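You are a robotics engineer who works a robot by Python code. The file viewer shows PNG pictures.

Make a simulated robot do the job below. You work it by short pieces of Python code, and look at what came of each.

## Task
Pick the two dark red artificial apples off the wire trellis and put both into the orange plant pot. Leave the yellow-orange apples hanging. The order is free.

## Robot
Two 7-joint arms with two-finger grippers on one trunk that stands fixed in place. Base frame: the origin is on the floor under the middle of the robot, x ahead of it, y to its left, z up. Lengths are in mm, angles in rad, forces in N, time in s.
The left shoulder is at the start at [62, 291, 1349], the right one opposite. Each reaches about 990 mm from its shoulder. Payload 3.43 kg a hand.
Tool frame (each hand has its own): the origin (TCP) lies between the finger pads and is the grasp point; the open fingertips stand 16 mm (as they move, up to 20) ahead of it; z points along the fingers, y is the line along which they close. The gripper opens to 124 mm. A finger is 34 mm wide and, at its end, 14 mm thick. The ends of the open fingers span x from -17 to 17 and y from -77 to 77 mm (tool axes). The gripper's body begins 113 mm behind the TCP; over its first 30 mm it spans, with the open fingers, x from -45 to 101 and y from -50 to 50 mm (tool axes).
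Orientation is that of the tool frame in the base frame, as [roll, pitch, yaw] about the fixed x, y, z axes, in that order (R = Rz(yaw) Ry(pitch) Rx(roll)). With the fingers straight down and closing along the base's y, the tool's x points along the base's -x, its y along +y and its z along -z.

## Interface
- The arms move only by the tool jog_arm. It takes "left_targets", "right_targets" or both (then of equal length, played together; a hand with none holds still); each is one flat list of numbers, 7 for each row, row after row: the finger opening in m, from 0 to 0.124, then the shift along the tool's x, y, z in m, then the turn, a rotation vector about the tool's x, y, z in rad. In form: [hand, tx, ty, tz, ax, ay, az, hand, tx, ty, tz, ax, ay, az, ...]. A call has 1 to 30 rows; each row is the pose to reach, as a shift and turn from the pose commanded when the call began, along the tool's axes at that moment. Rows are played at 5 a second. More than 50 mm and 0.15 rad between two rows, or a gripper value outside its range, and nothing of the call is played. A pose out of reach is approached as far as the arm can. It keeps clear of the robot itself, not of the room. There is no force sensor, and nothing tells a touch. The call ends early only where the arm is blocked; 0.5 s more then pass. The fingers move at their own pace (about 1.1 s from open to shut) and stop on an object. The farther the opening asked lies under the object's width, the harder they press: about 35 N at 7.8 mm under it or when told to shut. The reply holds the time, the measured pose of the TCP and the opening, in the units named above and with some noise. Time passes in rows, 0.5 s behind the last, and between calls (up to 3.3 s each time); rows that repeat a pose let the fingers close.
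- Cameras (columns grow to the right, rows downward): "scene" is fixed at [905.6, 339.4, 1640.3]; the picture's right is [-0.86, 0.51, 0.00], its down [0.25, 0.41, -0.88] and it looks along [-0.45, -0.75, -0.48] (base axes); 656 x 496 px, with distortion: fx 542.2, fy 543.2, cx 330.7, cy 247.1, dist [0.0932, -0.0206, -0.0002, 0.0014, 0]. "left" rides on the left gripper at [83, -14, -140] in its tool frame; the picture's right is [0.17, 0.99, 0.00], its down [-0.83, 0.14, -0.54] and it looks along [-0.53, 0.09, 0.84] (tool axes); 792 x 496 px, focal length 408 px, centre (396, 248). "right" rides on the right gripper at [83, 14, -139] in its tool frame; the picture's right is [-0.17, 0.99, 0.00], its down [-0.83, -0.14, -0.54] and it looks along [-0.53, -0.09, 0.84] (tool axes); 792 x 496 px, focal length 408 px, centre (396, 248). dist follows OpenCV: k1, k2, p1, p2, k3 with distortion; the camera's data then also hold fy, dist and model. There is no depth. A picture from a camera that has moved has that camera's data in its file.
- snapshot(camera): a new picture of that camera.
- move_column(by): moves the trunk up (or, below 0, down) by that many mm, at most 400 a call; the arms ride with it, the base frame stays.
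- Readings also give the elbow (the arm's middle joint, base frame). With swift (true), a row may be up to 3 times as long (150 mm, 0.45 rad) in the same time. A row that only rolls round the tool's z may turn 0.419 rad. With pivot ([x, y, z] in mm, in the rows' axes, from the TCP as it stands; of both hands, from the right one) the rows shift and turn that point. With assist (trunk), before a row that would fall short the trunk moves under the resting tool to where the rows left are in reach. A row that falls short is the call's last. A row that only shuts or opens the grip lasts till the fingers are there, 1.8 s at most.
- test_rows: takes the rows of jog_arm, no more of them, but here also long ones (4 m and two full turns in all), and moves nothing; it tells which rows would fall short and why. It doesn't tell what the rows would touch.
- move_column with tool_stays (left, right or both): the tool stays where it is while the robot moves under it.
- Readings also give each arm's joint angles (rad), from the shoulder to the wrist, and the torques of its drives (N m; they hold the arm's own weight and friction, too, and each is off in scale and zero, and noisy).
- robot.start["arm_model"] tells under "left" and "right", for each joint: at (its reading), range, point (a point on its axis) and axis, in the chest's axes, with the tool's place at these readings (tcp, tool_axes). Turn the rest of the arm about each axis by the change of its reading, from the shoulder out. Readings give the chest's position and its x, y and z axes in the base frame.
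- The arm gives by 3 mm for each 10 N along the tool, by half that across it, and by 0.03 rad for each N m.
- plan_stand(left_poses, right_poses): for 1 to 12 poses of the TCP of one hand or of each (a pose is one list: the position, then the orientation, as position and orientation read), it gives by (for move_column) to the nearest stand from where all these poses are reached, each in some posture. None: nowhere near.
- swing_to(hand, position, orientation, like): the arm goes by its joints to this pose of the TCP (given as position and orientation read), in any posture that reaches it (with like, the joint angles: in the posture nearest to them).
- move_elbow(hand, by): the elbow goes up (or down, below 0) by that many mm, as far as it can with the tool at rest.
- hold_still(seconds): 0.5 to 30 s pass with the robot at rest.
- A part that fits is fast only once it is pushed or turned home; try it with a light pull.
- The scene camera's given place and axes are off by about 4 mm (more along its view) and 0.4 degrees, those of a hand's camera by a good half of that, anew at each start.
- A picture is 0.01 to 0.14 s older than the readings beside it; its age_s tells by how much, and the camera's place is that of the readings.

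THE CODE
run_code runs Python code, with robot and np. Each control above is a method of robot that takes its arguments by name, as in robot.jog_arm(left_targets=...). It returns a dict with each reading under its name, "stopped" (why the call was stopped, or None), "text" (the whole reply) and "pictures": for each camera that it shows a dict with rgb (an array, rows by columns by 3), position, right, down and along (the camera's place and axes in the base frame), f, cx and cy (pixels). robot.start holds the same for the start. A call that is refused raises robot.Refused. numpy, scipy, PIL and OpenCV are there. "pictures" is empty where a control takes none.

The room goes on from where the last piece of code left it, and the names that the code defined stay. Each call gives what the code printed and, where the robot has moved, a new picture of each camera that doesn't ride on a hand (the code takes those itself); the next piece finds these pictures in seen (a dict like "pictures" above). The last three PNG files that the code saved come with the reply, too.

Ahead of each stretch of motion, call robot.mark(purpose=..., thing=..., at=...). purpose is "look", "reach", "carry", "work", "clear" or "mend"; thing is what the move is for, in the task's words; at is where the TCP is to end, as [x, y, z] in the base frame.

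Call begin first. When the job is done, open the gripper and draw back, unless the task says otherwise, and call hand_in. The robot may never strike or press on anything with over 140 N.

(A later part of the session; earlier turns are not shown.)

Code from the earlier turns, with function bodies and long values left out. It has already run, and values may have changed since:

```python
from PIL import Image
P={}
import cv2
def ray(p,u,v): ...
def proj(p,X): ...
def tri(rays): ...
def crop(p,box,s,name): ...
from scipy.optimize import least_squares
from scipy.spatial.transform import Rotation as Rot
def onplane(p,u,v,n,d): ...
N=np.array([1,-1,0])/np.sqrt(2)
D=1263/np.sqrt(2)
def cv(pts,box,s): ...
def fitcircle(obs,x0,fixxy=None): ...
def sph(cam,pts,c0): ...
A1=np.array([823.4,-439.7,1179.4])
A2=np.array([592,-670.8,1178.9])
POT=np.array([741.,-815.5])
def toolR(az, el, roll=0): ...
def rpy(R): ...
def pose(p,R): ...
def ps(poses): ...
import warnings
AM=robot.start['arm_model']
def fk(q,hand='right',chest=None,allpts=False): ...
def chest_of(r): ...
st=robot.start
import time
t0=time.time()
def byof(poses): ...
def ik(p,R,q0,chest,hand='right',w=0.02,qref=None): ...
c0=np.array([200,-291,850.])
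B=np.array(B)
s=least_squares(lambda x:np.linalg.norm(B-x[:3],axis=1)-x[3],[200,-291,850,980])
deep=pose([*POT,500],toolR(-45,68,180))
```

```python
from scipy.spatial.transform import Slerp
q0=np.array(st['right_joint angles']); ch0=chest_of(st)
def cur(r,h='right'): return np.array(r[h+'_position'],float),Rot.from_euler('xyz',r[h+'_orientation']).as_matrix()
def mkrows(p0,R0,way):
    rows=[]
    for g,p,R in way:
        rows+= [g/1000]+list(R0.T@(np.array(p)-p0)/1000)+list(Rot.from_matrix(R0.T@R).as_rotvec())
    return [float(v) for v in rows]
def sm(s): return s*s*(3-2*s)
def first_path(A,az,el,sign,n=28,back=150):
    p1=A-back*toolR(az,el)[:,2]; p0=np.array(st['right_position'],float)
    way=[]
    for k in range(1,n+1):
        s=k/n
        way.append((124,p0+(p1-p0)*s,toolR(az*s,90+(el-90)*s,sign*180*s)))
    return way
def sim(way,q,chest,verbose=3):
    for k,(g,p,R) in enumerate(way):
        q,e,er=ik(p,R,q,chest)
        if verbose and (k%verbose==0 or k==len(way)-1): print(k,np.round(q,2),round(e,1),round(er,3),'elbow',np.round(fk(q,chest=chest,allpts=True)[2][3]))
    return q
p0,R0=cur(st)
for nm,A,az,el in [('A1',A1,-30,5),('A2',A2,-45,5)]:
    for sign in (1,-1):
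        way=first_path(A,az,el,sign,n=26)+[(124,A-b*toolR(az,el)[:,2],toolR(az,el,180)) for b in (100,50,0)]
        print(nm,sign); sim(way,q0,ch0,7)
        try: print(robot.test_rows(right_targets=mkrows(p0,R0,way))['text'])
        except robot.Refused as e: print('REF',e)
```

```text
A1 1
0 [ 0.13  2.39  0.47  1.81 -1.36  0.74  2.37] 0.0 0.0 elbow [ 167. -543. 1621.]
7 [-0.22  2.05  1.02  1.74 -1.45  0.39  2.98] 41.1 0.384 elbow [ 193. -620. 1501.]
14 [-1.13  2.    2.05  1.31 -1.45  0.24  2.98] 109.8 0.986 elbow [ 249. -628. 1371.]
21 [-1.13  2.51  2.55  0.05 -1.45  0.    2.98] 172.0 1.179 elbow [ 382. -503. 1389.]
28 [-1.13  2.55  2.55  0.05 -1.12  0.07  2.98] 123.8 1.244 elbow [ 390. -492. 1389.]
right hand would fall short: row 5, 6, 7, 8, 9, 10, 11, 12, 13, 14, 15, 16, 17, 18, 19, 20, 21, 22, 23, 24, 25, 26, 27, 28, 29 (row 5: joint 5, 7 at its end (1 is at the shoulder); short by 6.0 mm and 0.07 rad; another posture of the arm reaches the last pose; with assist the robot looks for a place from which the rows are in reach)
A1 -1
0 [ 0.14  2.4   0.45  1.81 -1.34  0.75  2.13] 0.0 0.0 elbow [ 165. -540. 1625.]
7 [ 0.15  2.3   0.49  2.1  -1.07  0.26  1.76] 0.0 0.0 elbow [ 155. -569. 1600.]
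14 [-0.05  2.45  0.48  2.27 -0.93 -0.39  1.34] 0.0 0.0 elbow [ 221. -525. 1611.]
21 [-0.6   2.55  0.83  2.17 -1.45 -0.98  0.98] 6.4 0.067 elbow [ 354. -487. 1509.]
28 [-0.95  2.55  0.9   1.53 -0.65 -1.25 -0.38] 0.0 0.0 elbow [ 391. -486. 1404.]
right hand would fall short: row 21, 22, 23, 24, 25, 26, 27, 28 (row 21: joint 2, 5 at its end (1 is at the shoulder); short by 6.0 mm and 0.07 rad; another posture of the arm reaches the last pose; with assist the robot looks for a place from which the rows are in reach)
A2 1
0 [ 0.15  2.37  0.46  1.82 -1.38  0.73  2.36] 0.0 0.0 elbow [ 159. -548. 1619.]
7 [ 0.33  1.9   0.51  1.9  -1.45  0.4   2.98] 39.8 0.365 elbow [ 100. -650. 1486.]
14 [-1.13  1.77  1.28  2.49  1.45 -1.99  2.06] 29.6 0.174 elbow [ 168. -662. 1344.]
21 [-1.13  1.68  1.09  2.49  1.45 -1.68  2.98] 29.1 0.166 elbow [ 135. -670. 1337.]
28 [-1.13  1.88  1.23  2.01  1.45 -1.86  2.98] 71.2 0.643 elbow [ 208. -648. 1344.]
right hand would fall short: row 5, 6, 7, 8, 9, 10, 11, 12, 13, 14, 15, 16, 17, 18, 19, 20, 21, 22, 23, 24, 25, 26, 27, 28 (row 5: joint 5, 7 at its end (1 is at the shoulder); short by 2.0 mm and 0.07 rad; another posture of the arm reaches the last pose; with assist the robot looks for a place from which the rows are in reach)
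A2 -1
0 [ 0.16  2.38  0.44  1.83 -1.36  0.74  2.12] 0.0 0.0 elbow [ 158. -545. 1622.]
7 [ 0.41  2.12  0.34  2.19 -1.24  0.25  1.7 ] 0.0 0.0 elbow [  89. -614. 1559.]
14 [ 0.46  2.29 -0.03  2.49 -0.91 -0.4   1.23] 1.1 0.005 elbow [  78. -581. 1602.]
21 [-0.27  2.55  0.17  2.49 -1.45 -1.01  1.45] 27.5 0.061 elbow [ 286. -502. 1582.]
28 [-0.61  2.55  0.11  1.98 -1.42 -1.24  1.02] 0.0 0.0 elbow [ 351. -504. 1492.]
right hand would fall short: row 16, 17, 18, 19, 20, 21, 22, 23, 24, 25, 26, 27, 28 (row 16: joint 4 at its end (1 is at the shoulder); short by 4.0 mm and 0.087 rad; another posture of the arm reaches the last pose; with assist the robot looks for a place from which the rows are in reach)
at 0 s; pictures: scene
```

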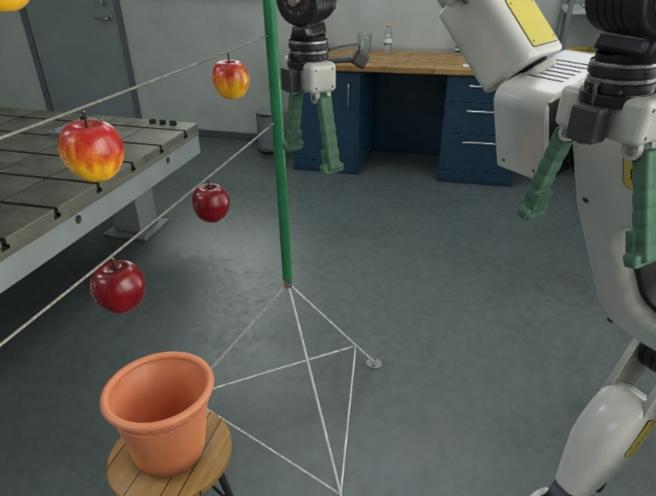

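```python
rg=np.array(AM['right']['range'])
AX=[np.array(a)/np.linalg.norm(a) for a in AM['right']['axis']]; PT=[np.array(p) for p in AM['right']['point']]; AT=np.array(AM['right']['at'])
TCP0=np.array(AM['right']['tcp']); TR0=np.array(AM['right']['tool_axes']).T
U,_,Vt=np.linalg.svd(TR0); TR0=U@Vt
KS=[np.array([[0,-a[2],a[1]],[a[2],0,-a[0]],[-a[1],a[0],0]]) for a in AX]; K2=[k@k for k in KS]
I3=np.eye(3)
def fkj(q,chest):
    R=chest[1]; t=chest[0]; pts=np.zeros((7,3)); ax=np.zeros((7,3))
    for k in range(7):
        pts[k]=R@PT[k]+t; ax[k]=R@AX[k]
        d=q[k]-AT[k]; Rk=I3+np.sin(d)*KS[k]+(1-np.cos(d))*K2[k]
        t=R@(PT[k]-Rk@PT[k])+t; R=R@Rk
    p=R@TCP0+t; Rt=R@TR0
    J=np.vstack([np.cross(ax,p-pts).T/300,ax.T])
    return p,Rt,pts,J
def rv(R): return cv2.Rodrigues(R)[0][:,0]
def ik2(p,R,q,chest,it=60,mid=0.0,m=0.03):
    q=np.array(q,float); c=rg.mean(1); h=(rg[:,1]-rg[:,0])/2
    for k in range(it):
        pp,RR,pts,J=fkj(q,chest); e=np.r_[(p-pp)/300,rv(R@RR.T)]
        if np.linalg.norm(e)<1e-3 and (mid==0 or k>=3): break
        W=np.ones(7)
        for _ in range(2):
            Jw=J*W; Ji=Jw.T@np.linalg.inv(Jw@Jw.T+1e-3*np.eye(6)); dq=W*(Ji@e)
            if mid and k<3:
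                g=-((q-c)/h)**5/h; dq+=mid*W*((np.eye(7)-Ji@Jw)@g)
            bad=((q+dq>rg[:,1]-m)&(dq>0)&(q>rg[:,1]-m-1e-3))|((q+dq<rg[:,0]+m)&(dq<0)&(q<rg[:,0]+m+1e-3))
            if not bad.any(): break
            W[bad]=0
        s=min(1,0.4/(np.abs(dq).max()+1e-9)); q=np.clip(q+s*dq,rg[:,0]+m,rg[:,1]-m)
    pp,RR,pts,J=fkj(q,chest)
    return q,np.linalg.norm(p-pp),np.linalg.norm(rv(R@RR.T)),pts
def chest_at(x,z,pitch): 
    R=Rot.from_euler('y',pitch,degrees=True).as_matrix(); return np.array([x,0,z])-R@np.array([20,0,0]),R
chL=chest_at(178,845,42)
rng=np.random.default_rng(0)
def sols(p,R,chest,n=60,show=True):
    out=[]
    for _ in range(n):
        q,e,er,pts=ik2(np.array(p,float),R,rng.uniform(rg[:,0],rg[:,1]),chest,it=40)
        if e<1.5 and er<0.01 and all(np.abs(q-o[0]).max()>0.45 for o in out): out.append((q,pts))
    out.sort(key=lambda o:o[0][2])
    if show:
        for q,pts in out: print('  ',np.round(q,2),'elbow',np.round(pts[3]),'margin',round(float(np.minimum(q-rg[:,0],rg[:,1]-q).min()),2))
    return out
t0=time.time()
print('pot');sols([*POT,500],toolR(-43,66,180),chL)
print('over pot');sols([700,-775,700],toolR(-43,55,180),chL)
for nm,A,az in (('A1',A1,-30),('A2',A2,-45)):
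    for cn,ch in (('low',chL),('high',ch0)):
        print(nm,cn);sols(A,toolR(az,0,180),ch)
print(time.time()-t0)
```

```text
pot
   [ 2.55  1.   -2.43  0.86 -0.79  0.24 -0.77] elbow [ 404. -603.  876.] margin 0.13
   [ 2.34  1.05 -1.92  0.76 -1.    0.03 -1.04] elbow [ 396. -609.  843.] margin 0.47
   [ 2.14  1.05 -1.41  0.68 -1.12 -0.21 -1.25] elbow [ 394. -609.  814.] margin 0.35
   [-0.5   2.53 -0.51  0.98  0.29  0.43  0.27] elbow [ 475. -526.  921.] margin 0.04
   [ 1.77  0.97 -0.38  0.63 -1.18 -0.81 -1.68] elbow [ 390. -601.  754.] margin 0.29
   [-0.45  2.27  0.18  0.96 -0.45  0.39 -0.41] elbow [ 423. -582.  912.] margin 0.3
   [ 1.59  0.52  0.48  0.91  0.64 -1.43  2.54] elbow [ 444. -495.  654.] margin 0.46
   [ 1.48  0.59  0.53  0.99 -0.19 -1.49 -2.97] elbow [ 410. -519.  637.] margin 0.03
   [ 1.78  0.48  0.62  0.74  1.04 -1.21  2.04] elbow [ 480. -484.  701.] margin 0.43
   [-0.69  2.11  0.95  0.81 -0.9   0.14 -0.91] elbow [ 400. -607.  860.] margin 0.45
   [ 2.16  0.44  1.44  0.65  1.16 -0.34  1.36] elbow [ 510. -483.  800.] margin 0.31
   [-1.    2.09  1.74  0.68 -1.12 -0.21 -1.26] elbow [ 394. -610.  814.] margin 0.15
   [2.61 0.58 2.53 0.96 0.4  0.41 0.37] elbow [ 483. -517.  915.] margin 0.03
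over pot
   [ 2.91  1.3  -1.97  1.37 -1.34 -0.31 -0.84] elbow [ 294. -654.  910.] margin 0.06
   [ 0.23  2.54 -0.42  1.54 -0.26  0.23 -0.16] elbow [ 352. -521. 1102.] margin 0.03
   [ 0.31  2.17  0.07  1.48 -0.84  0.06 -0.53] elbow [ 297. -608. 1031.] margin 0.4
   [ 1.49  0.62  0.4   1.54  0.28 -1.87  2.97] elbow [ 408. -526.  643.] margin 0.03
   [ 1.56  0.52  0.64  1.54 -0.4  -1.88 -2.89] elbow [ 434. -500.  646.] margin 0.12
   [ 1.74  0.45  0.87  1.42 -1.13 -1.98 -2.42] elbow [ 472. -482.  683.] margin 0.03
   [-0.19  1.85  1.12  1.37 -1.33 -0.3  -0.83] elbow [ 293. -653.  914.] margin 0.14
   [ 2.38  0.17  1.24  1.34  1.43 -0.41  0.9 ] elbow [ 550. -385.  885.] margin 0.04
   [-0.53  1.83  1.59  1.34 -1.44 -0.41 -0.89] elbow [ 300. -655.  884.] margin 0.03
   [2.86 0.17 1.91 1.48 0.83 0.07 0.53] elbow [ 502. -386. 1033.] margin 0.11
A1 low
   [ 2.52  0.52 -1.01  1.48  1.43 -1.72  2.61] elbow [ 513. -460.  935.] margin 0.04
   [ 2.34  0.55 -0.67  1.64  0.45 -1.66 -2.94] elbow [ 516. -475.  881.] margin 0.07
   [ 2.3   0.48 -0.38  1.64 -0.52 -1.66 -2.24] elbow [ 525. -458.  873.] margin 0.35
   [ 2.39  0.36 -0.18  1.48 -1.44 -1.72 -1.55] elbow [ 536. -419.  909.] margin 0.03
   [ 2.4  -0.29  0.25  1.5   1.37 -0.74  1.54] elbow [ 545. -190.  912.] margin 0.1
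   [ 0.18  2.54  1.18  1.51 -1.33 -0.7  -0.46] elbow [ 362. -486. 1123.] margin 0.03
A1 high
   [ 2.27  0.37 -2.54  1.47 -0.92 -1.21  0.16] elbow [ 419. -414. 1432.] margin 0.03
   [ 2.16  0.61 -2.29  1.54 -0.34 -1.35 -0.61] elbow [ 389. -492. 1391.] margin 0.28
   [ 2.04  0.7  -2.19  1.54  0.23 -1.36 -1.22] elbow [ 375. -518. 1353.] margin 0.37
   [ 1.81  0.72 -1.95  1.49  0.76 -1.28 -1.85] elbow [ 365. -523. 1289.] margin 0.62
   [ 1.1   0.43 -0.71  1.46  0.94 -0.74 -2.92] elbow [ 314. -432. 1092.] margin 0.08
   [ 0.97 -0.04 -0.    1.51  0.61 -0.41  2.83] elbow [ 297. -275. 1042.] margin 0.17
   [ 1.05 -0.36  0.45  1.54  0.3  -0.29  2.48] elbow [ 307. -169. 1076.] margin 0.04
   [-0.99  2.51  0.87  1.54 -0.27 -1.36 -0.7 ] elbow [ 387. -497. 1386.] margin 0.05
   [-1.12  2.44  0.97  1.54  0.3  -1.36 -1.29] elbow [ 374. -519. 1347.] margin 0.03
A2 low
   [ 2.58  1.18 -0.94  1.91  1.21 -1.98  2.7 ] elbow [ 336. -637.  910.] margin 0.03
   [ 2.18  0.97 -0.24  1.97  0.54 -1.88  2.97] elbow [ 403. -604.  848.] margin 0.03
   [ 2.14  0.71  0.15  1.98 -0.23 -1.86 -2.97] elbow [ 468. -545.  830.] margin 0.03
   [ 2.22  0.54  0.34  1.96 -0.72 -1.89 -2.75] elbow [ 504. -498.  849.] margin 0.11
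   [ 1.04  2.29  0.38  1.9  -1.29 -0.52 -0.47] elbow [ 128. -572. 1105.] margin 0.18
   [ 2.83 -0.21  0.79  1.89  1.37 -0.56  0.64] elbow [ 497. -232. 1054.] margin 0.1
   [-0.78  2.03  2.54  1.94  0.96 -1.93  2.79] elbow [ 363. -628.  882.] margin 0.03
A2 high
   [ 2.31  1.1  -2.39  1.95 -1.44 -1.61  0.39] elbow [ 253. -624. 1392.] margin 0.03
   [ 0.87  1.18 -0.98  1.95  1.44 -1.04 -2.75] elbow [ 156. -637. 1205.] margin 0.03
   [ 0.49  0.83 -0.24  1.98  1.08 -0.85 -2.97] elbow [ 119. -569. 1086.] margin 0.03
   [-0.6   2.37 -0.23  1.98  1.15 -1.57 -1.33] elbow [ 306. -565. 1469.] margin 0.2
   [-0.45  2.17  0.1   2.03 -0.32 -1.54 -0.35] elbow [ 250. -606. 1470.] margin 0.39
   [ 0.72 -0.07  0.62  2.03  0.25 -0.62  2.75] elbow [ 209. -282.  991.] margin 0.25
   [-0.75  2.06  0.65  1.96 -1.31 -1.59  0.32] elbow [ 253. -622. 1406.] margin 0.16
   [ 1.07 -0.37  1.12  2.03 -0.17 -0.61  2.47] elbow [ 305. -179. 1069.] margin 0.03
   [ 2.03 -0.24  2.37  1.99 -1.01 -0.82  1.91] elbow [ 442. -221. 1351.] margin 0.16
2.0706796646118164
at 0 s; pictures: none, as the robot has not moved
```

```python
def track(way,q,chest,mid=0.05):
    worst=9;emax=0;Q=[]
    for g,p,R in way:
        q,e,er,pts=ik2(np.array(p,float),R,q,chest,it=25,mid=mid)
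        worst=min(worst,np.minimum(q-rg[:,0],rg[:,1]-q).min()); emax=max(emax,e+300*er);Q.append(q)
    return np.array(Q),round(float(worst),2),round(float(emax),1)
for nm,A,azs in [('A1',A1,(-15,-30,-45)),('A2',A2,(-30,-45,-60))]:
  for az in azs:
    for el in (15,25,35):
        way=first_path(A,az,el,-1,n=26,back=120)+[(124,A-b*toolR(az,el)[:,2],toolR(az,el,180)) for b in (80,40,0)]
        Q,w,e=track(way,q0,ch0)
        t=robot.test_rows(right_targets=mkrows(p0,R0,way))['text']
        print(nm,az,el,w,e,np.round(Q[-1],2),t[:150] if 'short' not in t else t[t.find('(row'):][:70])
print('low')
qpot=np.array([-0.45,2.27,0.18,0.96,-0.45,0.39,-0.41])
for nm,A,azs in [('A1',A1,(-15,-30,-45)),('A2',A2,(-30,-45,-60))]:
  for az in azs:
    for el in (0,15,25):
        R1=toolR(az,el,180);p1=A-120*R1[:,2];pa=np.array([700,-775,700.])
        way=[(124,pa+(p1-pa)*s,toolR(-43+(az+43)*s,55+(el-55)*s,180)) for s in np.linspace(0,1,16)]+[(124,A-b*R1[:,2],R1) for b in (80,40,0)]
        Q,w,e=track(way,qpot,chL)
        print(nm,az,el,w,e,np.round(Q[-4],2),np.round(Q[-1],2))
```

```text
A1 -15 15 0.03 0.0 [-0.67  2.53  0.49  1.65 -0.23 -0.86 -0.52] every row is in reach
A1 -15 25 0.03 0.0 [-0.63  2.53  0.56  1.6  -0.43 -0.63 -0.45] every row is in reach
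A1 -15 35 0.03 0.0 [-0.62  2.53  0.64  1.51 -0.59 -0.39 -0.46] every row is in reach
A1 -30 15 0.03 31.7 [-0.94  2.51  1.04  1.52 -0.84 -1.07 -0.35] (row 25: joint 2, 5 at its end (1 is at the shoulder); short by 10.0 m
A1 -30 25 0.03 9.7 [-0.88  2.53  1.05  1.46 -0.97 -0.83 -0.31] every row is in reach
A1 -30 35 0.03 0.1 [-0.88  2.54  1.15  1.36 -1.06 -0.62 -0.38] every row is in reach
A1 -45 15 0.03 120.5 [-1.12  2.54  1.39  1.38 -1.15 -1.22 -0.27] (row 20: joint 2, 5 at its end (1 is at the shoulder); short by 12.0 m
A1 -45 25 0.03 103.0 [-1.12  2.54  1.51  1.33 -1.27 -1.06 -0.28] (row 21: joint 2, 5 at its end (1 is at the shoulder); short by 13.0 m
A1 -45 35 0.03 234.7 [-1.12  2.54  2.03  1.19 -1.44 -1.17 -0.43] (row 21: joint 2, 5 at its end (1 is at the shoulder); short by 5.0 mm
A2 -30 15 0.04 0.2 [ 1.23  1.64 -1.18  2.08  0.05 -0.95 -1.42] every row is in reach
A2 -30 25 0.1 0.0 [ 0.79  1.64 -0.51  2.05 -0.57 -0.84 -1.01] every row is in reach
A2 -30 35 0.12 0.0 [ 0.19  1.89  0.02  1.98 -0.71 -0.59 -0.68] every row is in reach
A2 -45 15 0.03 33.6 [-0.33  2.33  0.11  2.04 -0.91 -1.11  0.24] (row 25: joint 2, 5 at its end (1 is at the shoulder); short by 3.0 mm
A2 -45 25 0.08 0.0 [-0.2   2.23  0.14  2.02 -0.87 -0.88  0.02] every row is in reach
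A2 -45 35 0.12 0.0 [-0.12  2.23  0.13  1.96 -0.86 -0.61 -0.06] every row is in reach
A2 -60 15 0.03 89.9 [-0.56  2.54  0.29  1.89 -1.44 -0.84  0.85] (row 23: joint 2, 5 at its end (1 is at the shoulder); short by 6.0 mm
A2 -60 25 0.03 35.9 [-0.42  2.45  0.3   1.89 -1.27 -0.7   0.56] (row 25: joint 2, 5 at its end (1 is at the shoulder); short by 2.0 mm
A2 -60 35 0.03 0.0 [-0.32  2.39  0.29  1.85 -1.15 -0.5   0.36] every row is in reach
low
A1 -15 0 0.04 0.0 [ 0.82  2.53  0.58  1.99 -0.91 -0.35 -0.29] [ 0.53  2.53  0.61  1.67 -0.74 -0.39 -0.5 ]
A1 -15 15 0.03 0.0 [ 0.67  2.54  0.86  1.63 -1.18  0.   -0.52] [ 0.4   2.54  0.9   1.4  -1.05 -0.11 -0.66]
A1 -15 25 0.03 114.5 [ 0.32  2.54  1.47  1.19 -1.44 -0.11 -0.86] [ 0.02  2.54  1.71  1.02 -1.44 -0.39 -1.03]
A1 -30 0 0.03 40.3 [ 0.48  2.54  1.03  1.88 -1.44 -0.51 -0.16] [ 0.18  2.54  1.18  1.51 -1.33 -0.7  -0.46]
A1 -30 15 0.03 66.9 [ 0.49  2.54  1.11  1.63 -1.44 -0.24 -0.39] [ 0.14  2.54  1.35  1.32 -1.44 -0.5  -0.63]
A1 -30 25 0.03 101.0 [ 0.49  2.54  1.12  1.49 -1.44 -0.09 -0.51] [ 0.19  2.54  1.3   1.25 -1.44 -0.32 -0.68]
A1 -45 0 0.03 148.3 [ 0.41  2.54  1.04  1.81 -1.44 -0.6  -0.19] [ 0.06  2.54  1.31  1.43 -1.44 -0.9  -0.47]
A1 -45 15 0.03 167.9 [ 0.45  2.54  1.08  1.65 -1.44 -0.35 -0.29] [ 0.17  2.54  1.23  1.37 -1.44 -0.57 -0.48]
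A1 -45 25 0.03 190.6 [ 0.46  2.54  1.1   1.54 -1.44 -0.2  -0.35] [ 0.21  2.54  1.19  1.32 -1.44 -0.39 -0.49]
A2 -30 0 0.15 0.0 [ 1.6   2.42  0.05  2.15 -1.01 -0.15 -0.57] [ 1.32  2.28  0.06  1.92 -0.87 -0.3  -0.73]
A2 -30 15 0.03 0.0 [ 1.39  2.53  0.18  1.82 -1.13  0.22 -0.67] [ 1.17  2.41  0.16  1.7  -1.01  0.05 -0.73]
A2 -30 25 0.03 0.0 [ 1.18  2.54  0.37  1.49 -1.38  0.36 -0.87] [ 1.03  2.42  0.32  1.48 -1.21  0.21 -0.85]
A2 -45 0 0.03 0.0 [ 1.25  2.54  0.34  2.18 -1.36 -0.28 -0.17] [ 1.08  2.39  0.25  1.92 -1.17 -0.47 -0.43]
A2 -45 15 0.03 17.0 [ 1.16  2.54  0.45  1.83 -1.44  0.01 -0.44] [ 0.99  2.46  0.34  1.68 -1.28 -0.13 -0.52]
A2 -45 25 0.03 54.3 [ 1.11  2.54  0.45  1.64 -1.44  0.15 -0.59] [ 0.89  2.51  0.4   1.47 -1.38  0.06 -0.64]
A2 -60 0 0.03 90.3 [ 1.1   2.54  0.37  2.11 -1.44 -0.38 -0.11] [ 0.85  2.54  0.33  1.83 -1.44 -0.51 -0.14]
A2 -60 15 0.03 108.9 [ 1.07  2.54  0.43  1.86 -1.44 -0.13 -0.29] [ 0.84  2.54  0.39  1.62 -1.44 -0.23 -0.34]
A2 -60 25 0.03 132.8 [ 1.04  2.54  0.44  1.7  -1.44  0.01 -0.4 ] [ 0.83  2.54  0.39  1.49 -1.44 -0.07 -0.44]
at 0 s; pictures: scene
```

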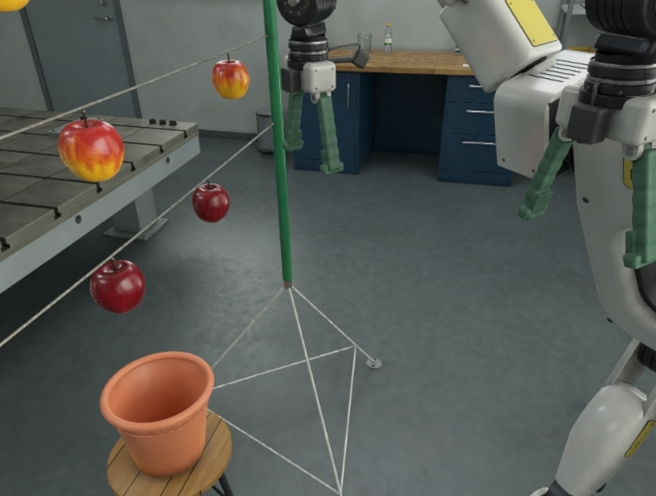

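```python
T=np.array([1,1,0])/np.sqrt(2)
YEL=[np.array([485,-778,1394.]),np.array([817.5,-445.5,1395.]),np.array([864,-399,1600.])]
def handpts(g=124):
    pts=[]
    for sy in (-1,1):
        for z in np.linspace(-113,20,12):
            yo=g/2+15 if z>-30 else (g/2+15)+(50-(g/2+15))*(-30-z)/83
            for x in (-17,17):
                pts+= [(x,sy*yo,z),(x,sy*(yo-15),z)]
    for z in (-113,-128,-143,-165):
        for x in np.linspace(-45,50,4):
            for y in (-50,0,50): pts.append((x,y,z))
        for x in (75,105):
            for y in (-20,14,50): pts.append((x,y,z))
    for z in (-190,-220,-250,-280):
        for a in np.linspace(0,2*np.pi,12,endpoint=False): pts.append((52*np.cos(a),52*np.sin(a),z))
    return np.array(pts)
def clear(way,reds=()):
    out=[]
    for g,p,R in way:
        X=handpts(g)@R.T+p
        dw=min(np.hypot(X@N-D,X[:,2]-zw).min() for zw in (1230,1448,1660))
        dy=min(np.linalg.norm(X-c,axis=1).min()-42 for c in YEL)
        dr=min([np.linalg.norm(X-c,axis=1).min()-39 for c in reds]+[999])
        out.append((dw,dy,dr))
    return np.array(out)
def trap(n,r=3):
    v=np.minimum(np.minimum(np.arange(1,n+1),np.arange(n,0,-1))/r,1.); return np.cumsum(v)/v.sum()
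def steps(p0,R0,way):
    pp,RR=p0,R0;a=b=0
    for g,p,R in way:
        a=max(a,np.linalg.norm(p-pp));b=max(b,Rot.from_matrix(RR.T@R).magnitude());pp,RR=p,R
    return round(a,1),round(b,3)
AZ1,EL1=-18,18
RG1=toolR(AZ1,EL1,180); pre1=A1-120*RG1[:,2]
way1=[(124,p0+(pre1-p0)*s,toolR(AZ1*s,90+(EL1-90)*s,-180*s)) for s in trap(26)]
ext=[(124,A1-b*RG1[:,2],RG1) for b in (80,40,0)]+[(124,A1+np.array([-20,7,-60]),RG1)]
print(steps(p0,R0,way1)); print(np.round(clear(way1+ext,[A1,A2])).T)
print(robot.test_rows(right_targets=mkrows(p0,R0,way1+ext))['text'])
Q,w,e=track(way1+ext,q0,ch0);print(Q[::3],w,e)
print([np.round(fkj(q,ch0)[2][3]@N-D) for q in Q[::3]])
```

```text
(np.float64(11.8), 0.137)
[[164. 164. 158. 150. 144. 139. 133. 127. 123. 120. 118. 117. 117. 118. 119. 119. 119. 119. 110.  98.  85.  73.  62.  53.  47.  45.  19.  19.  20.
   68.]
 [190. 192. 194. 199. 206. 208. 205. 197. 182. 169. 158. 148. 141. 136. 127. 121. 117. 116. 118. 122. 128. 136. 144. 148. 149. 149. 116.  87.  66.
  127.]
 [161. 155. 150. 148. 143. 141. 142. 147. 156. 166. 177. 168. 159. 152. 145. 138. 131. 124. 117. 110. 103.  97.  91.  85.  82.  80.  49.  28.  25.
   38.]]
every row is in reach
[[ 0.133  2.432  0.425  1.783 -1.358  0.795  2.149]
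 [ 0.159  2.39   0.422  1.864 -1.207  0.664  1.978]
 [ 0.162  2.352  0.423  1.949 -1.079  0.48   1.741]
 [ 0.137  2.331  0.423  2.027 -0.976  0.268  1.473]
 [ 0.078  2.333  0.426  2.09  -0.89   0.031  1.184]
 [-0.016  2.359  0.435  2.131 -0.82  -0.224  0.882]
 [-0.142  2.41   0.452  2.142 -0.768 -0.487  0.575]
 [-0.289  2.488  0.473  2.113 -0.747 -0.741  0.279]
 [-0.456  2.53   0.554  2.047 -0.807 -0.958  0.007]
 [-0.603  2.527  0.558  1.772 -0.517 -0.892 -0.33 ]] 0.03 0.0
[np.float64(-398.0), np.float64(-396.0), np.float64(-391.0), np.float64(-383.0), np.float64(-372.0), np.float64(-359.0), np.float64(-344.0), np.float64(-330.0), np.float64(-311.0), np.float64(-293.0)]
at 0 s; pictures: scene
```

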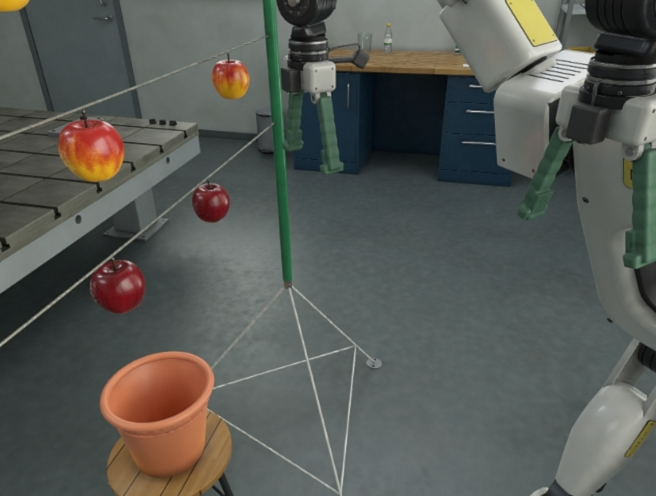

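```python
pre1=A1-120*toolR(AZ1,8)[:,2]
way1=[(124,p0+(pre1-p0)*s,toolR(AZ1*s,90+(EL1-90)*s,-180*s)) for s in trap(26)]
ext=[(124,A1+(pre1-A1)*b,RG1) for b in (.66,.33,0)]+[(124,A1+np.array([-20,7,-60]),RG1)]
print(np.round(clear(way1+ext,[A1,A2])).min(0))
t=robot.test_rows(right_targets=mkrows(p0,R0,way1+ext))['text'];print(t)
CMD=[p0,R0]
def go(way,**kw):
    global last
    r=robot.jog_arm(right_targets=mkrows(CMD[0],CMD[1],way),**kw); last=r
    p,R=cur(r)
    if r['stopped']: CMD[:]=[p,R]
    else: CMD[:]=[np.array(way[-1][1],float),way[-1][2]]
    print('stopped:',r['stopped'],'t',r['time'],'pos',p,'err',np.round(p-way[-1][1],1),round(Rot.from_matrix(R.T@way[-1][2]).magnitude(),3),'w',r['right_width'])
    print(' q',r['right_joint angles'],'tau',r['right_joint torques'],'elbow',r['right_elbow'],'chest',r['chest position'])
    return r
def snap(c='right',name=None,s=1):
    p=robot.snapshot(camera=c)['pictures'][c]
    im=Image.fromarray(p['rgb'])
    if s!=1: im=im.resize((int(im.width*s),int(im.height*s)),Image.BICUBIC)
    im.save(name or c+'.png'); return p
if 'short' not in t:
    robot.mark(purpose='reach',thing='dark red apple (nearer one)',at=[float(v) for v in A1])
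    go(way1); H1=snap('right',s=1.5)
    print(proj(H1,A1)*1.5)
```

```text
[20. 66. 25.]
every row is in reach
stopped: None t 5.7 pos [ 711.3 -402.6 1197.7] err [0.9 0.4 1.6] 0.004 w 124.0
 q [-0.639, 2.393, 0.801, 2.037, -0.92, -1.077, -0.148] tau [20.8, 4.83, 8.49, -2.55, 0.21, -1.18, 0.0] elbow [329.6, -538.1, 1476.7] chest [45.0, 0.8, 1355.0]
[[586.673 163.736]]
at 6 s; pictures: scene, right.png
```

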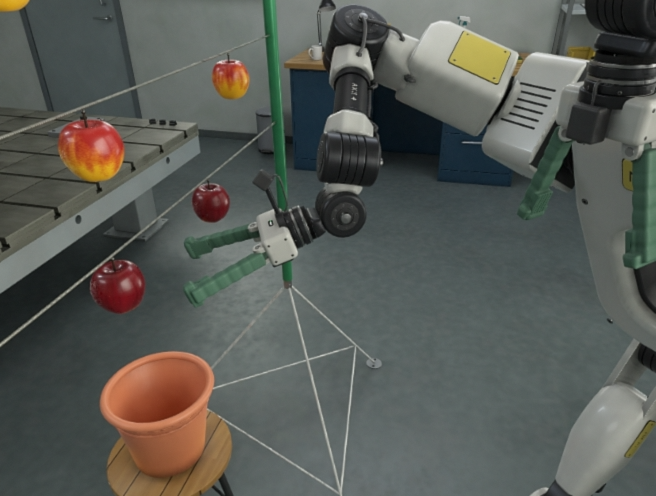

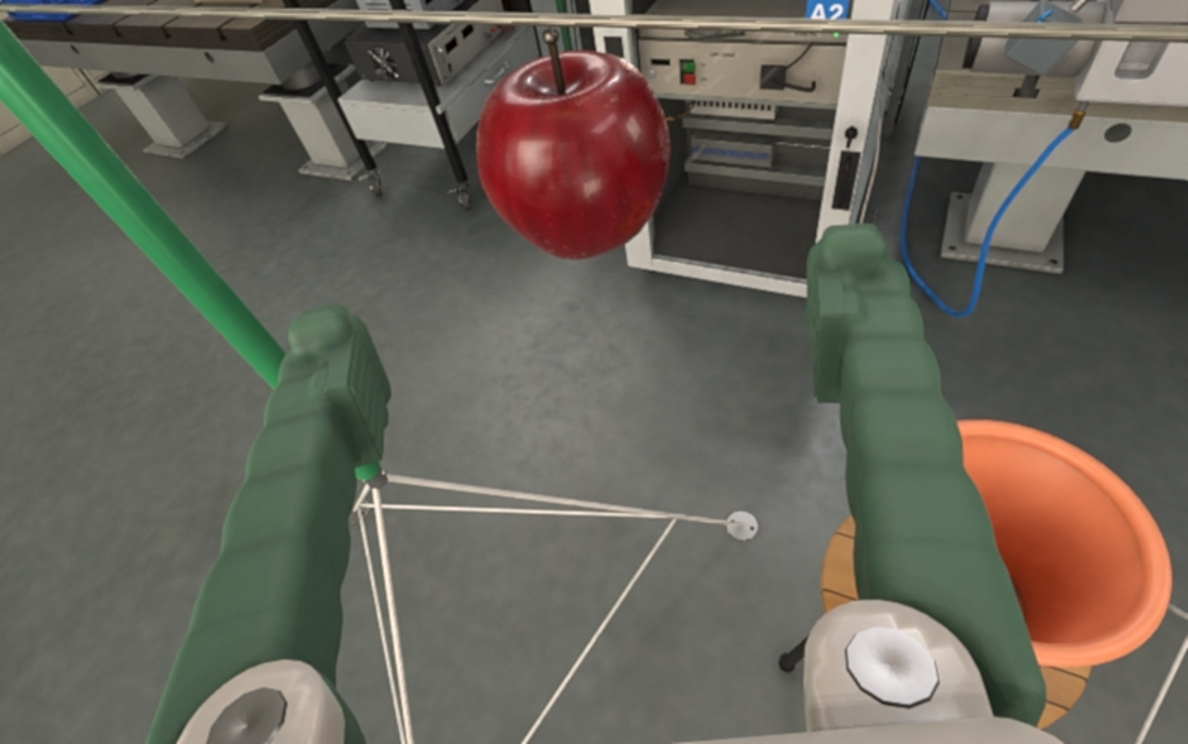

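```python
def redblob(p,uv,rad):
    im=p['rgb'].astype(int); r,g,b=im[...,0],im[...,1],im[...,2]
    m=((r>g*1.6+8)&(r>b*1.4+5)).astype(np.uint8)
    yy,xx=np.mgrid[:m.shape[0],:m.shape[1]]; m[np.hypot(xx-uv[0],yy-uv[1])>rad]=0
    m=cv2.morphologyEx(m,cv2.MORPH_CLOSE,np.ones((3,3),np.uint8))
    cs,_=cv2.findContours(m,cv2.RETR_EXTERNAL,cv2.CHAIN_APPROX_NONE); c=max(cs,key=cv2.contourArea)
    hull=cv2.convexHull(c); mm=np.zeros_like(m); cv2.fillConvexPoly(mm,hull,1)
    c=cv2.findContours(mm,cv2.RETR_EXTERNAL,cv2.CHAIN_APPROX_NONE)[0][0][:,0]
    ds=np.array([ray(p,*x)[1] for x in c[::2].astype(float)])
    w=np.linalg.lstsq(ds,np.ones(len(ds)),rcond=None)[0]; ca=1/np.linalg.norm(w)
    return (np.array(p['position'],float),w*ca),np.arccos(ca)+0.5/p['f']
rh,ah=redblob(H1,(382,103),80); rs,as_=redblob(seen['scene'],(118,286),36); rr,ar=redblob(P['right'],(479,436),46)
for rays in ([rh,rs],[rh,rr],[rh,rs,rr]):
    X,e=tri(rays);print(X,e,[round(2*np.linalg.norm(X-r_[0])*np.sin(a),1) for r_,a in ((rh,ah),(rs,as_),(rr,ar))])
print(tri([ray(H1,550/1.5,37/1.5),ray(P['scene'],112.6,259)]))
for uv in [(50,15),(550,21),(1150,33)]: print(onplane(H1,uv[0]/1.5,uv[1]/1.5,N,D))
print('pot',proj(H1,[[741+140*np.cos(a),-815.5+140*np.sin(a),632] for a in np.linspace(0,6.28,13)])*1.5)
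crop(H1,(300,0,470,190),6,'a.png')
```

```text
[ 823.633 -434.632 1182.941] [0.1, 0.1] [np.float64(76.6), np.float64(77.8), np.float64(77.9)]
[ 838.911 -438.803 1170.145] [2.9, 2.9] [np.float64(82.5), np.float64(78.5), np.float64(80.8)]
[ 823.45  -437.579 1180.116] [3.6, 0.9, 3.7] [np.float64(77.2), np.float64(78.1), np.float64(78.1)]
(array([ 823.443, -434.954, 1230.451]), [0.2, 0.2])
[1039.253 -223.747 1232.327]
[ 826.19  -436.81  1234.494]
[ 708.    -555.    1234.592]
pot [[ 926.693  435.381]
 [ 887.126  469.502]
 [ 877.442  522.79 ]
 [ 904.721  585.91 ]
 [ 968.884  642.816]
 [1055.388  672.861]
 [1134.585  661.364]
 [1176.505  611.903]
 [1169.773  544.895]
 [1123.891  483.188]
 [1057.291  441.382]
 [ 987.221  425.232]
 [ 927.007  435.243]]
at 6 s; pictures: a.png
```

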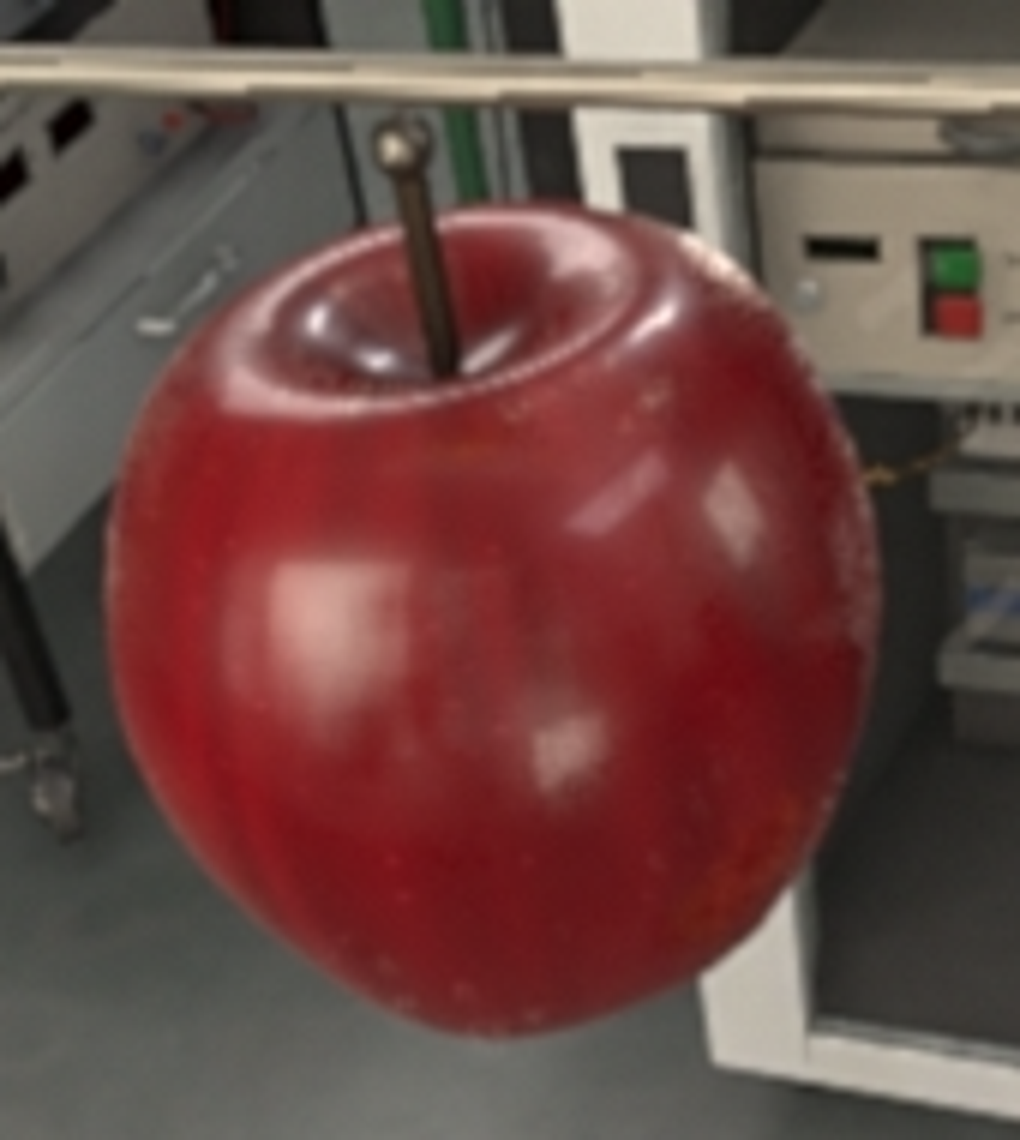

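```python
G1=np.array([824.5,-436.5,1181.])
pa=CMD[0].copy()
way=[(124-18*s,pa+(G1-pa)*s,RG1) for s in trap(8,3)]+[(67,G1,RG1)]
robot.mark(purpose='reach',thing='dark red apple (nearer one)',at=[float(v) for v in G1])
go(way); H=snap('right')
crop(robot.snapshot(camera='scene')['pictures']['scene'],(40,170,300,360),4,'a.png')
```

```text
stopped: None t 8.4 pos [ 826.1 -433.4 1180.5] err [ 1.6  3.1 -0.5] 0.003 w 76.7
 q [-0.763, 2.452, 0.764, 1.62, -0.459, -0.862, -0.569] tau [25.1, 3.77, 9.51, -3.77, 0.99, -1.04, -0.04] elbow [358.6, -519.0, 1449.9] chest [44.5, -0.8, 1355.3]
at 8 s; pictures: scene, right.png, a.png
```

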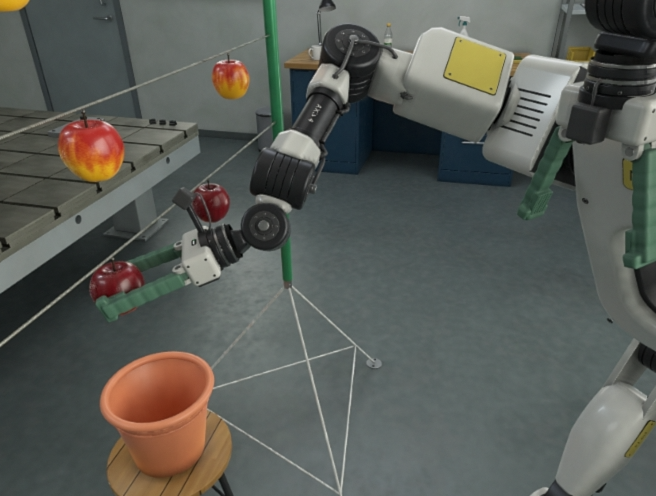

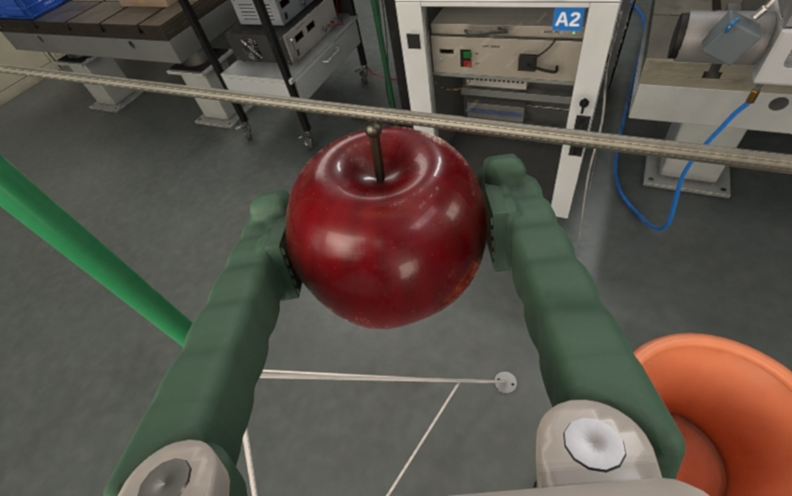

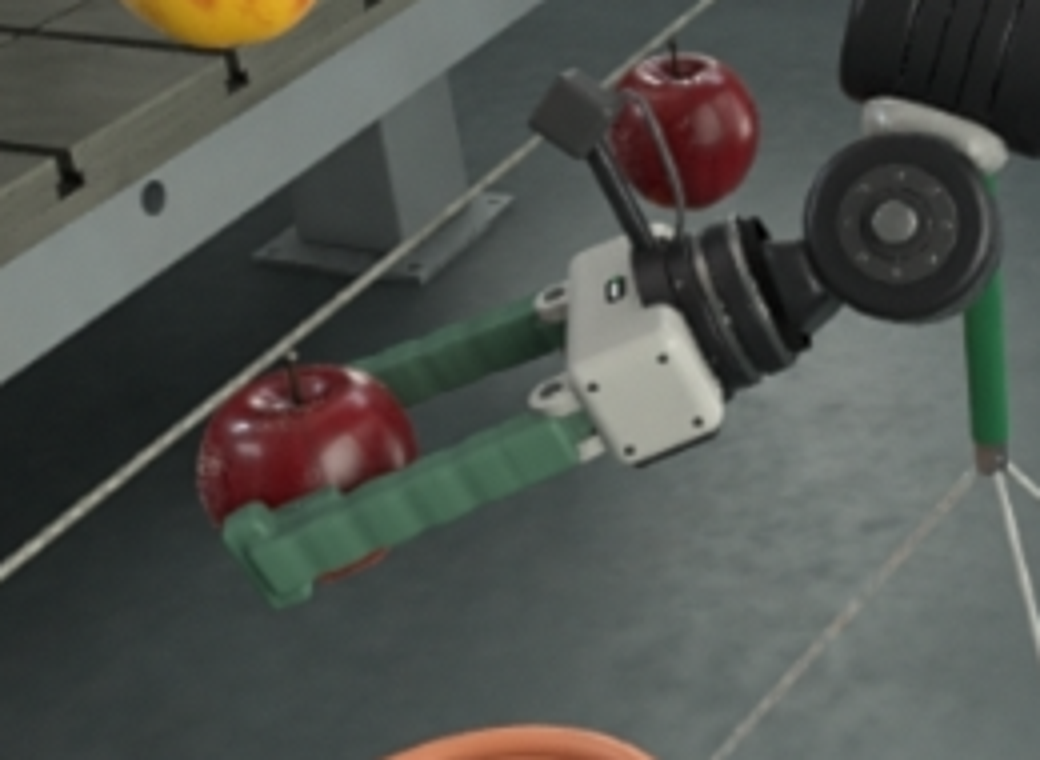

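```python
pa=CMD[0].copy(); pb=pa+np.array([-14,8,-45.])
way=[(67,pa+(pb-pa)*s,RG1) for s in trap(10,3)]
robot.mark(purpose='work',thing='dark red apple (nearer one), off the wire',at=[float(v) for v in pb])
go(way); H=snap('right')
crop(robot.snapshot(camera='scene')['pictures']['scene'],(40,170,300,380),4,'a.png')
```

```text
stopped: None t 10.8 pos [ 811.8 -427.5 1136. ] err [1.3 1.  0. ] 0.003 w 76.7
 q [-0.843, 2.459, 0.738, 1.641, -0.375, -0.941, -0.581] tau [25.06, 2.75, 8.87, -2.87, 1.06, -1.28, -0.07] elbow [364.8, -516.4, 1431.5] chest [42.4, -0.4, 1358.5]
at 11 s; pictures: scene, right.png, a.png
```

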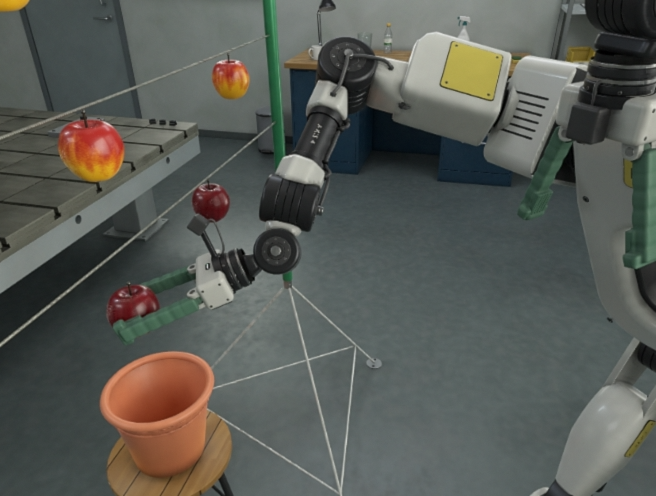

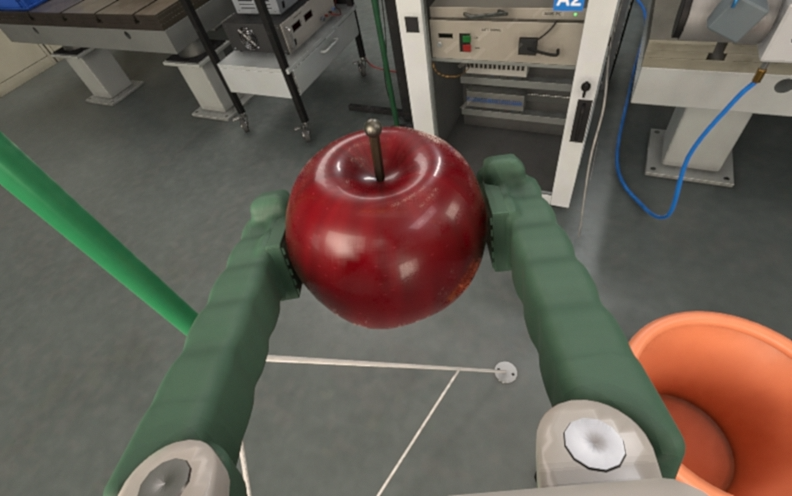

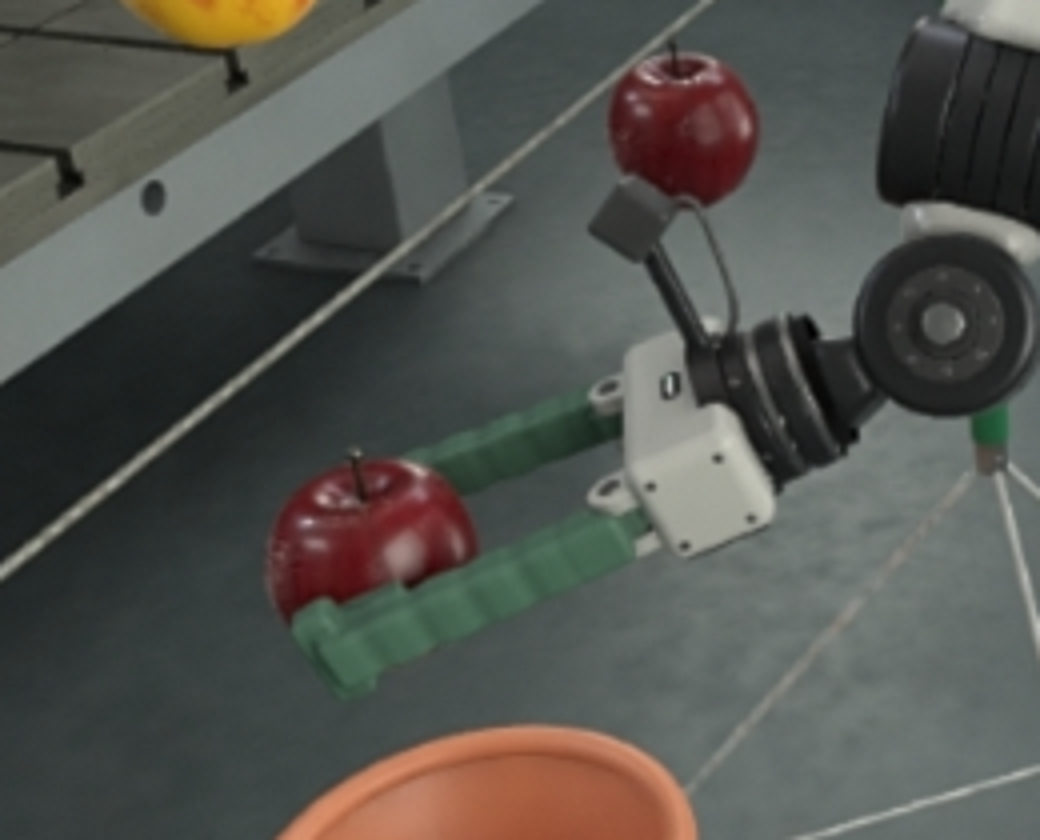

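```python
robot.mark(purpose='carry',thing='dark red apple (first) to the orange plant pot',at=[750.,-825.,490.])
r=robot.move_column(by=-400); print(r['text'])
if not r['stopped']:
    rem=r['trunk travel left (down, up)'][0]
    r=robot.move_column(by=float(max(rem,-400)),tool_stays='right'); print(r['text'])
last=r; CMD[:]=list(cur(r))
H=snap('right')
```

```text
time: 16.3
left_position: [416.5, -9.1, 870.5]
left_orientation: [-3.137, -0.249, -3.14]
left_width: 123.9
left_joint angles: [2.957, 0.068, -1.44, 1.848, -1.454, 0.85, -2.819]
left_joint torques: [19.29, 5.3, 7.41, -4.5, 0.39, 0.45, 0.13]
left_elbow: [476.9, 284.1, 1158.5]
right_position: [809.3, -427.0, 736.0]
right_orientation: [3.14, -1.256, -0.31]
right_width: 76.7
right_joint angles: [-0.272, 2.375, 0.602, 1.993, -0.497, -1.124, -0.412]
right_joint torques: [21.54, 5.22, 8.23, -2.13, 0.69, -1.25, -0.09]
right_elbow: [424.7, -544.7, 1055.7]
trunk travel left (down, up): [-100.0, 491.0]
chest position: [144.4, -0.2, 952.4]
chest axes: [[0.7006, 0.0, -0.7135], [0.0, 1.0, 0.0001], [0.7135, 0.0, 0.7006]]
the left hand was carried 62.0 mm aside
time: 18.4
left_position: [416.7, -7.9, 768.3]
left_orientation: [-3.14, -0.247, 3.14]
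left_width: 123.9
left_joint angles: [2.929, 0.061, -1.374, 1.932, -1.461, 0.798, -2.714]
left_joint torques: [19.29, 4.12, 7.65, -3.85, 0.49, 0.39, 0.21]
left_elbow: [509.8, 283.8, 1051.6]
right_position: [810.5, -426.9, 736.7]
right_orientation: [3.14, -1.256, -0.31]
right_width: 76.7
right_joint angles: [-0.087, 2.297, 0.759, 2.105, -0.888, -1.03, -0.23]
right_joint torques: [19.34, 6.88, 9.12, -2.92, 0.41, -1.43, -0.08]
right_elbow: [410.0, -564.2, 1001.5]
trunk travel left (down, up): [0.0, 591.0]
chest position: [165.6, -0.1, 868.7]
chest axes: [[0.6744, 0.0, -0.7384], [0.0, 1.0, 0.0], [0.7384, 0.0, 0.6744]]
at 18 s; pictures: scene, right.png
```

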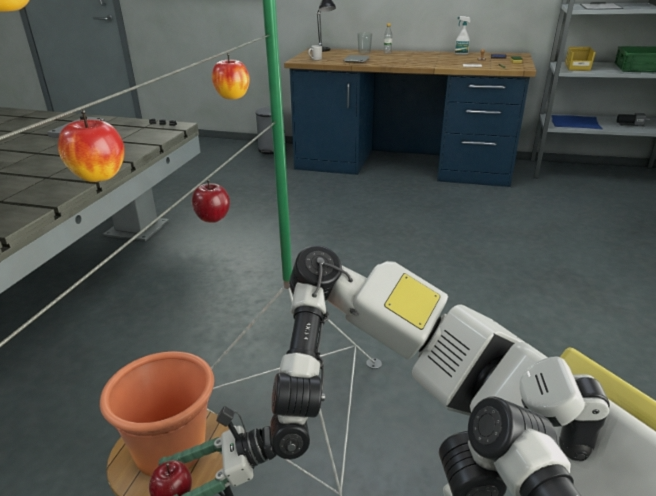

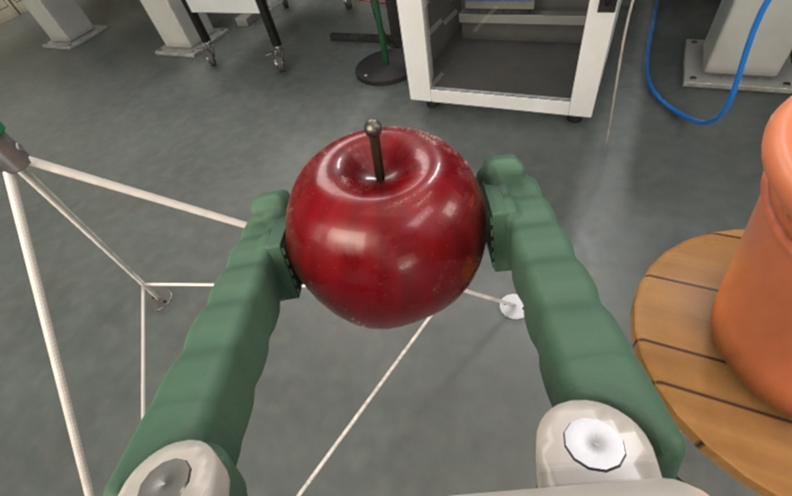

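```python
chL=chest_of(last); qn=np.array(last['right_joint angles'])
print(fkj(qn,chL)[0],CMD[0])
SH=chL[1]@PT[1]+chL[0]; print('shoulder',SH)
u=np.r_[POT-SH[:2],0];u/=np.linalg.norm(u); AZP=np.degrees(np.arctan2(u[1],u[0])); vlat=np.array([-u[1],u[0],0]);print(AZP)
def potdist(X):
    r=np.linalg.norm(X[:,:2]-POT,axis=1); z=X[:,2]; Pz=np.stack([r,z],1)
    def seg(a,b):
        a=np.array(a,float);b=np.array(b,float);t=np.clip((Pz-a)@(b-a)/((b-a)@(b-a)),0,1);return np.linalg.norm(Pz-a-t[:,None]*(b-a),axis=1)
    return np.minimum.reduce([seg((129,632),(129,632.1))-12,seg((121,625),(89,412))-4,seg((0,408),(89,408))-4])
def cyl(c,a,r,h):
    a=a/np.linalg.norm(a);e1=np.cross(a,[.3,.5,.8]);e1/=np.linalg.norm(e1);e2=np.cross(a,e1)
    return np.array([c+a*k*h+r*(np.cos(t)*e1+np.sin(t)*e2) for k in (-1,-.5,0,.5,1) for t in np.linspace(0,2*np.pi,16,endpoint=False)])
def hp(g):
    pts=[]
    for sy in (-1,1):
        for z in np.linspace(-113,20,14):
            yo=g/2+17 if z>-30 else (g/2+17)+(50-(g/2+17))*(-30-z)/83
            for x in (-17,17): pts.append((x,sy*yo,z))
    for z in (-113,-125,-138,-150,-165):
        for x in (-45,-15,15,35):
            for y in (-50,-25,0,25,50): pts.append((x,y,z))
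    for z in (-120,-140,-165):
        for x in (75,105):
            for y in (-12,14,40): pts.append((x,y,z))
    for z in (-180,-195,-210):
        for a in np.linspace(0,2*np.pi,16,endpoint=False): pts.append((42*np.cos(a),42*np.sin(a),z))
    return np.array(pts)
def armclear(q,chest,g=92):
    p,R,pts,J=fkj(q,chest); ax=J[3:].T
    H_=hp(g)@R.T+p
    W=np.vstack([cyl(pts[5],ax[5],46,45),cyl(pts[4],ax[4],48,56),cyl((pts[3]+pts[4])/2,pts[4]-pts[3],42,120)])
    return potdist(H_).min(),potdist(W).min(),potdist(p[None])[0]-39
for off in (-20,0,20,35):
  for z in (520,490,465):
    s=''
    for el in (72,68,64,60):
        p=np.r_[POT,z]+off*u
        q,e,er,pts=ik2(p,toolR(AZP,el,180),np.array([-0.4,2.3,0.1,0.9,-0.3,0.4,-0.3]),chL)
        s+=f' | el{el} '+(str(np.round(armclear(q,chL)).astype(int))+f' j4 {q[3]:.2f}' if e<2 else 'x')
    print(off,z,s)
```

```text
[ 809.372 -427.18   736.897] [ 810.5 -426.9  736.7]
shoulder [ 179.088 -291.1    853.932]
-43.02227573056641
-20 520  | el72 [ 1 60 41] j4 0.97 | el68 [-7 52 41] j4 1.07 | el64 [-9 46 41] j4 1.16 | el60 [-5 40 41] j4 1.23
-20 490  | el72 [-7 31 37] j4 0.94 | el68 [-5 22 37] j4 1.04 | el64 [-6 17 37] j4 1.13 | el60 [-6 12 37] j4 1.20
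-20 465  | el72 [-4  8 14] j4 0.90 | el68 [-11  -3  14] j4 1.01 | el64 [-9 -7 14] j4 1.09 | el60 [-7 -8 14] j4 1.17
0 520  | el72 [18 65 61] j4 0.82 | el68 [10 54 61] j4 0.94 | el64 [ 0 44 61] j4 1.04 | el60 [-6 36 61] j4 1.12
0 490  | el72 [11 37 39] j4 0.78 | el68 [ 2 26 39] j4 0.90 | el64 [-3 15 39] j4 1.00 | el60 [-5  8 39] j4 1.09
0 465  | el72 [ 8 15 14] j4 0.74 | el68 [-2  2 14] j4 0.87 | el64 [-9 -8 14] j4 0.97 | el60 [-7 -8 14] j4 1.05
20 520  | el72 [23 72 41] j4 0.63 | el68 [23 60 41] j4 0.78 | el64 [17 49 41] j4 0.90 | el60 [ 6 37 41] j4 1.00
20 490  | el72 [19 47 37] j4 0.58 | el68 [18 33 37] j4 0.74 | el64 [10 20 37] j4 0.86 | el60 [ 2  8 37] j4 0.96
20 465  | el72 [15 24 14] j4 0.52 | el68 [15 14 14] j4 0.70 | el64 [ 7 -2 14] j4 0.82 | el60 [-3 -9 14] j4 0.92
35 520  | el72 [14 74 27] j4 0.42 | el68 [13 66 26] j4 0.64 | el64 [13 53 26] j4 0.78 | el60 [13 40 26] j4 0.90
35 490  | el72 [ 9 43 22] j4 0.31 | el68 [ 9 41 22] j4 0.58 | el64 [ 9 26 22] j4 0.74 | el60 [ 8 12 22] j4 0.86
35 465  | el72 [ 6 19 14] j4 0.17 | el68 [ 5 18 14] j4 0.52 | el64 [ 5  8 14] j4 0.69 | el60 [ 5 -4 14] j4 0.81
at 18 s; pictures: none, as the robot has not moved
```

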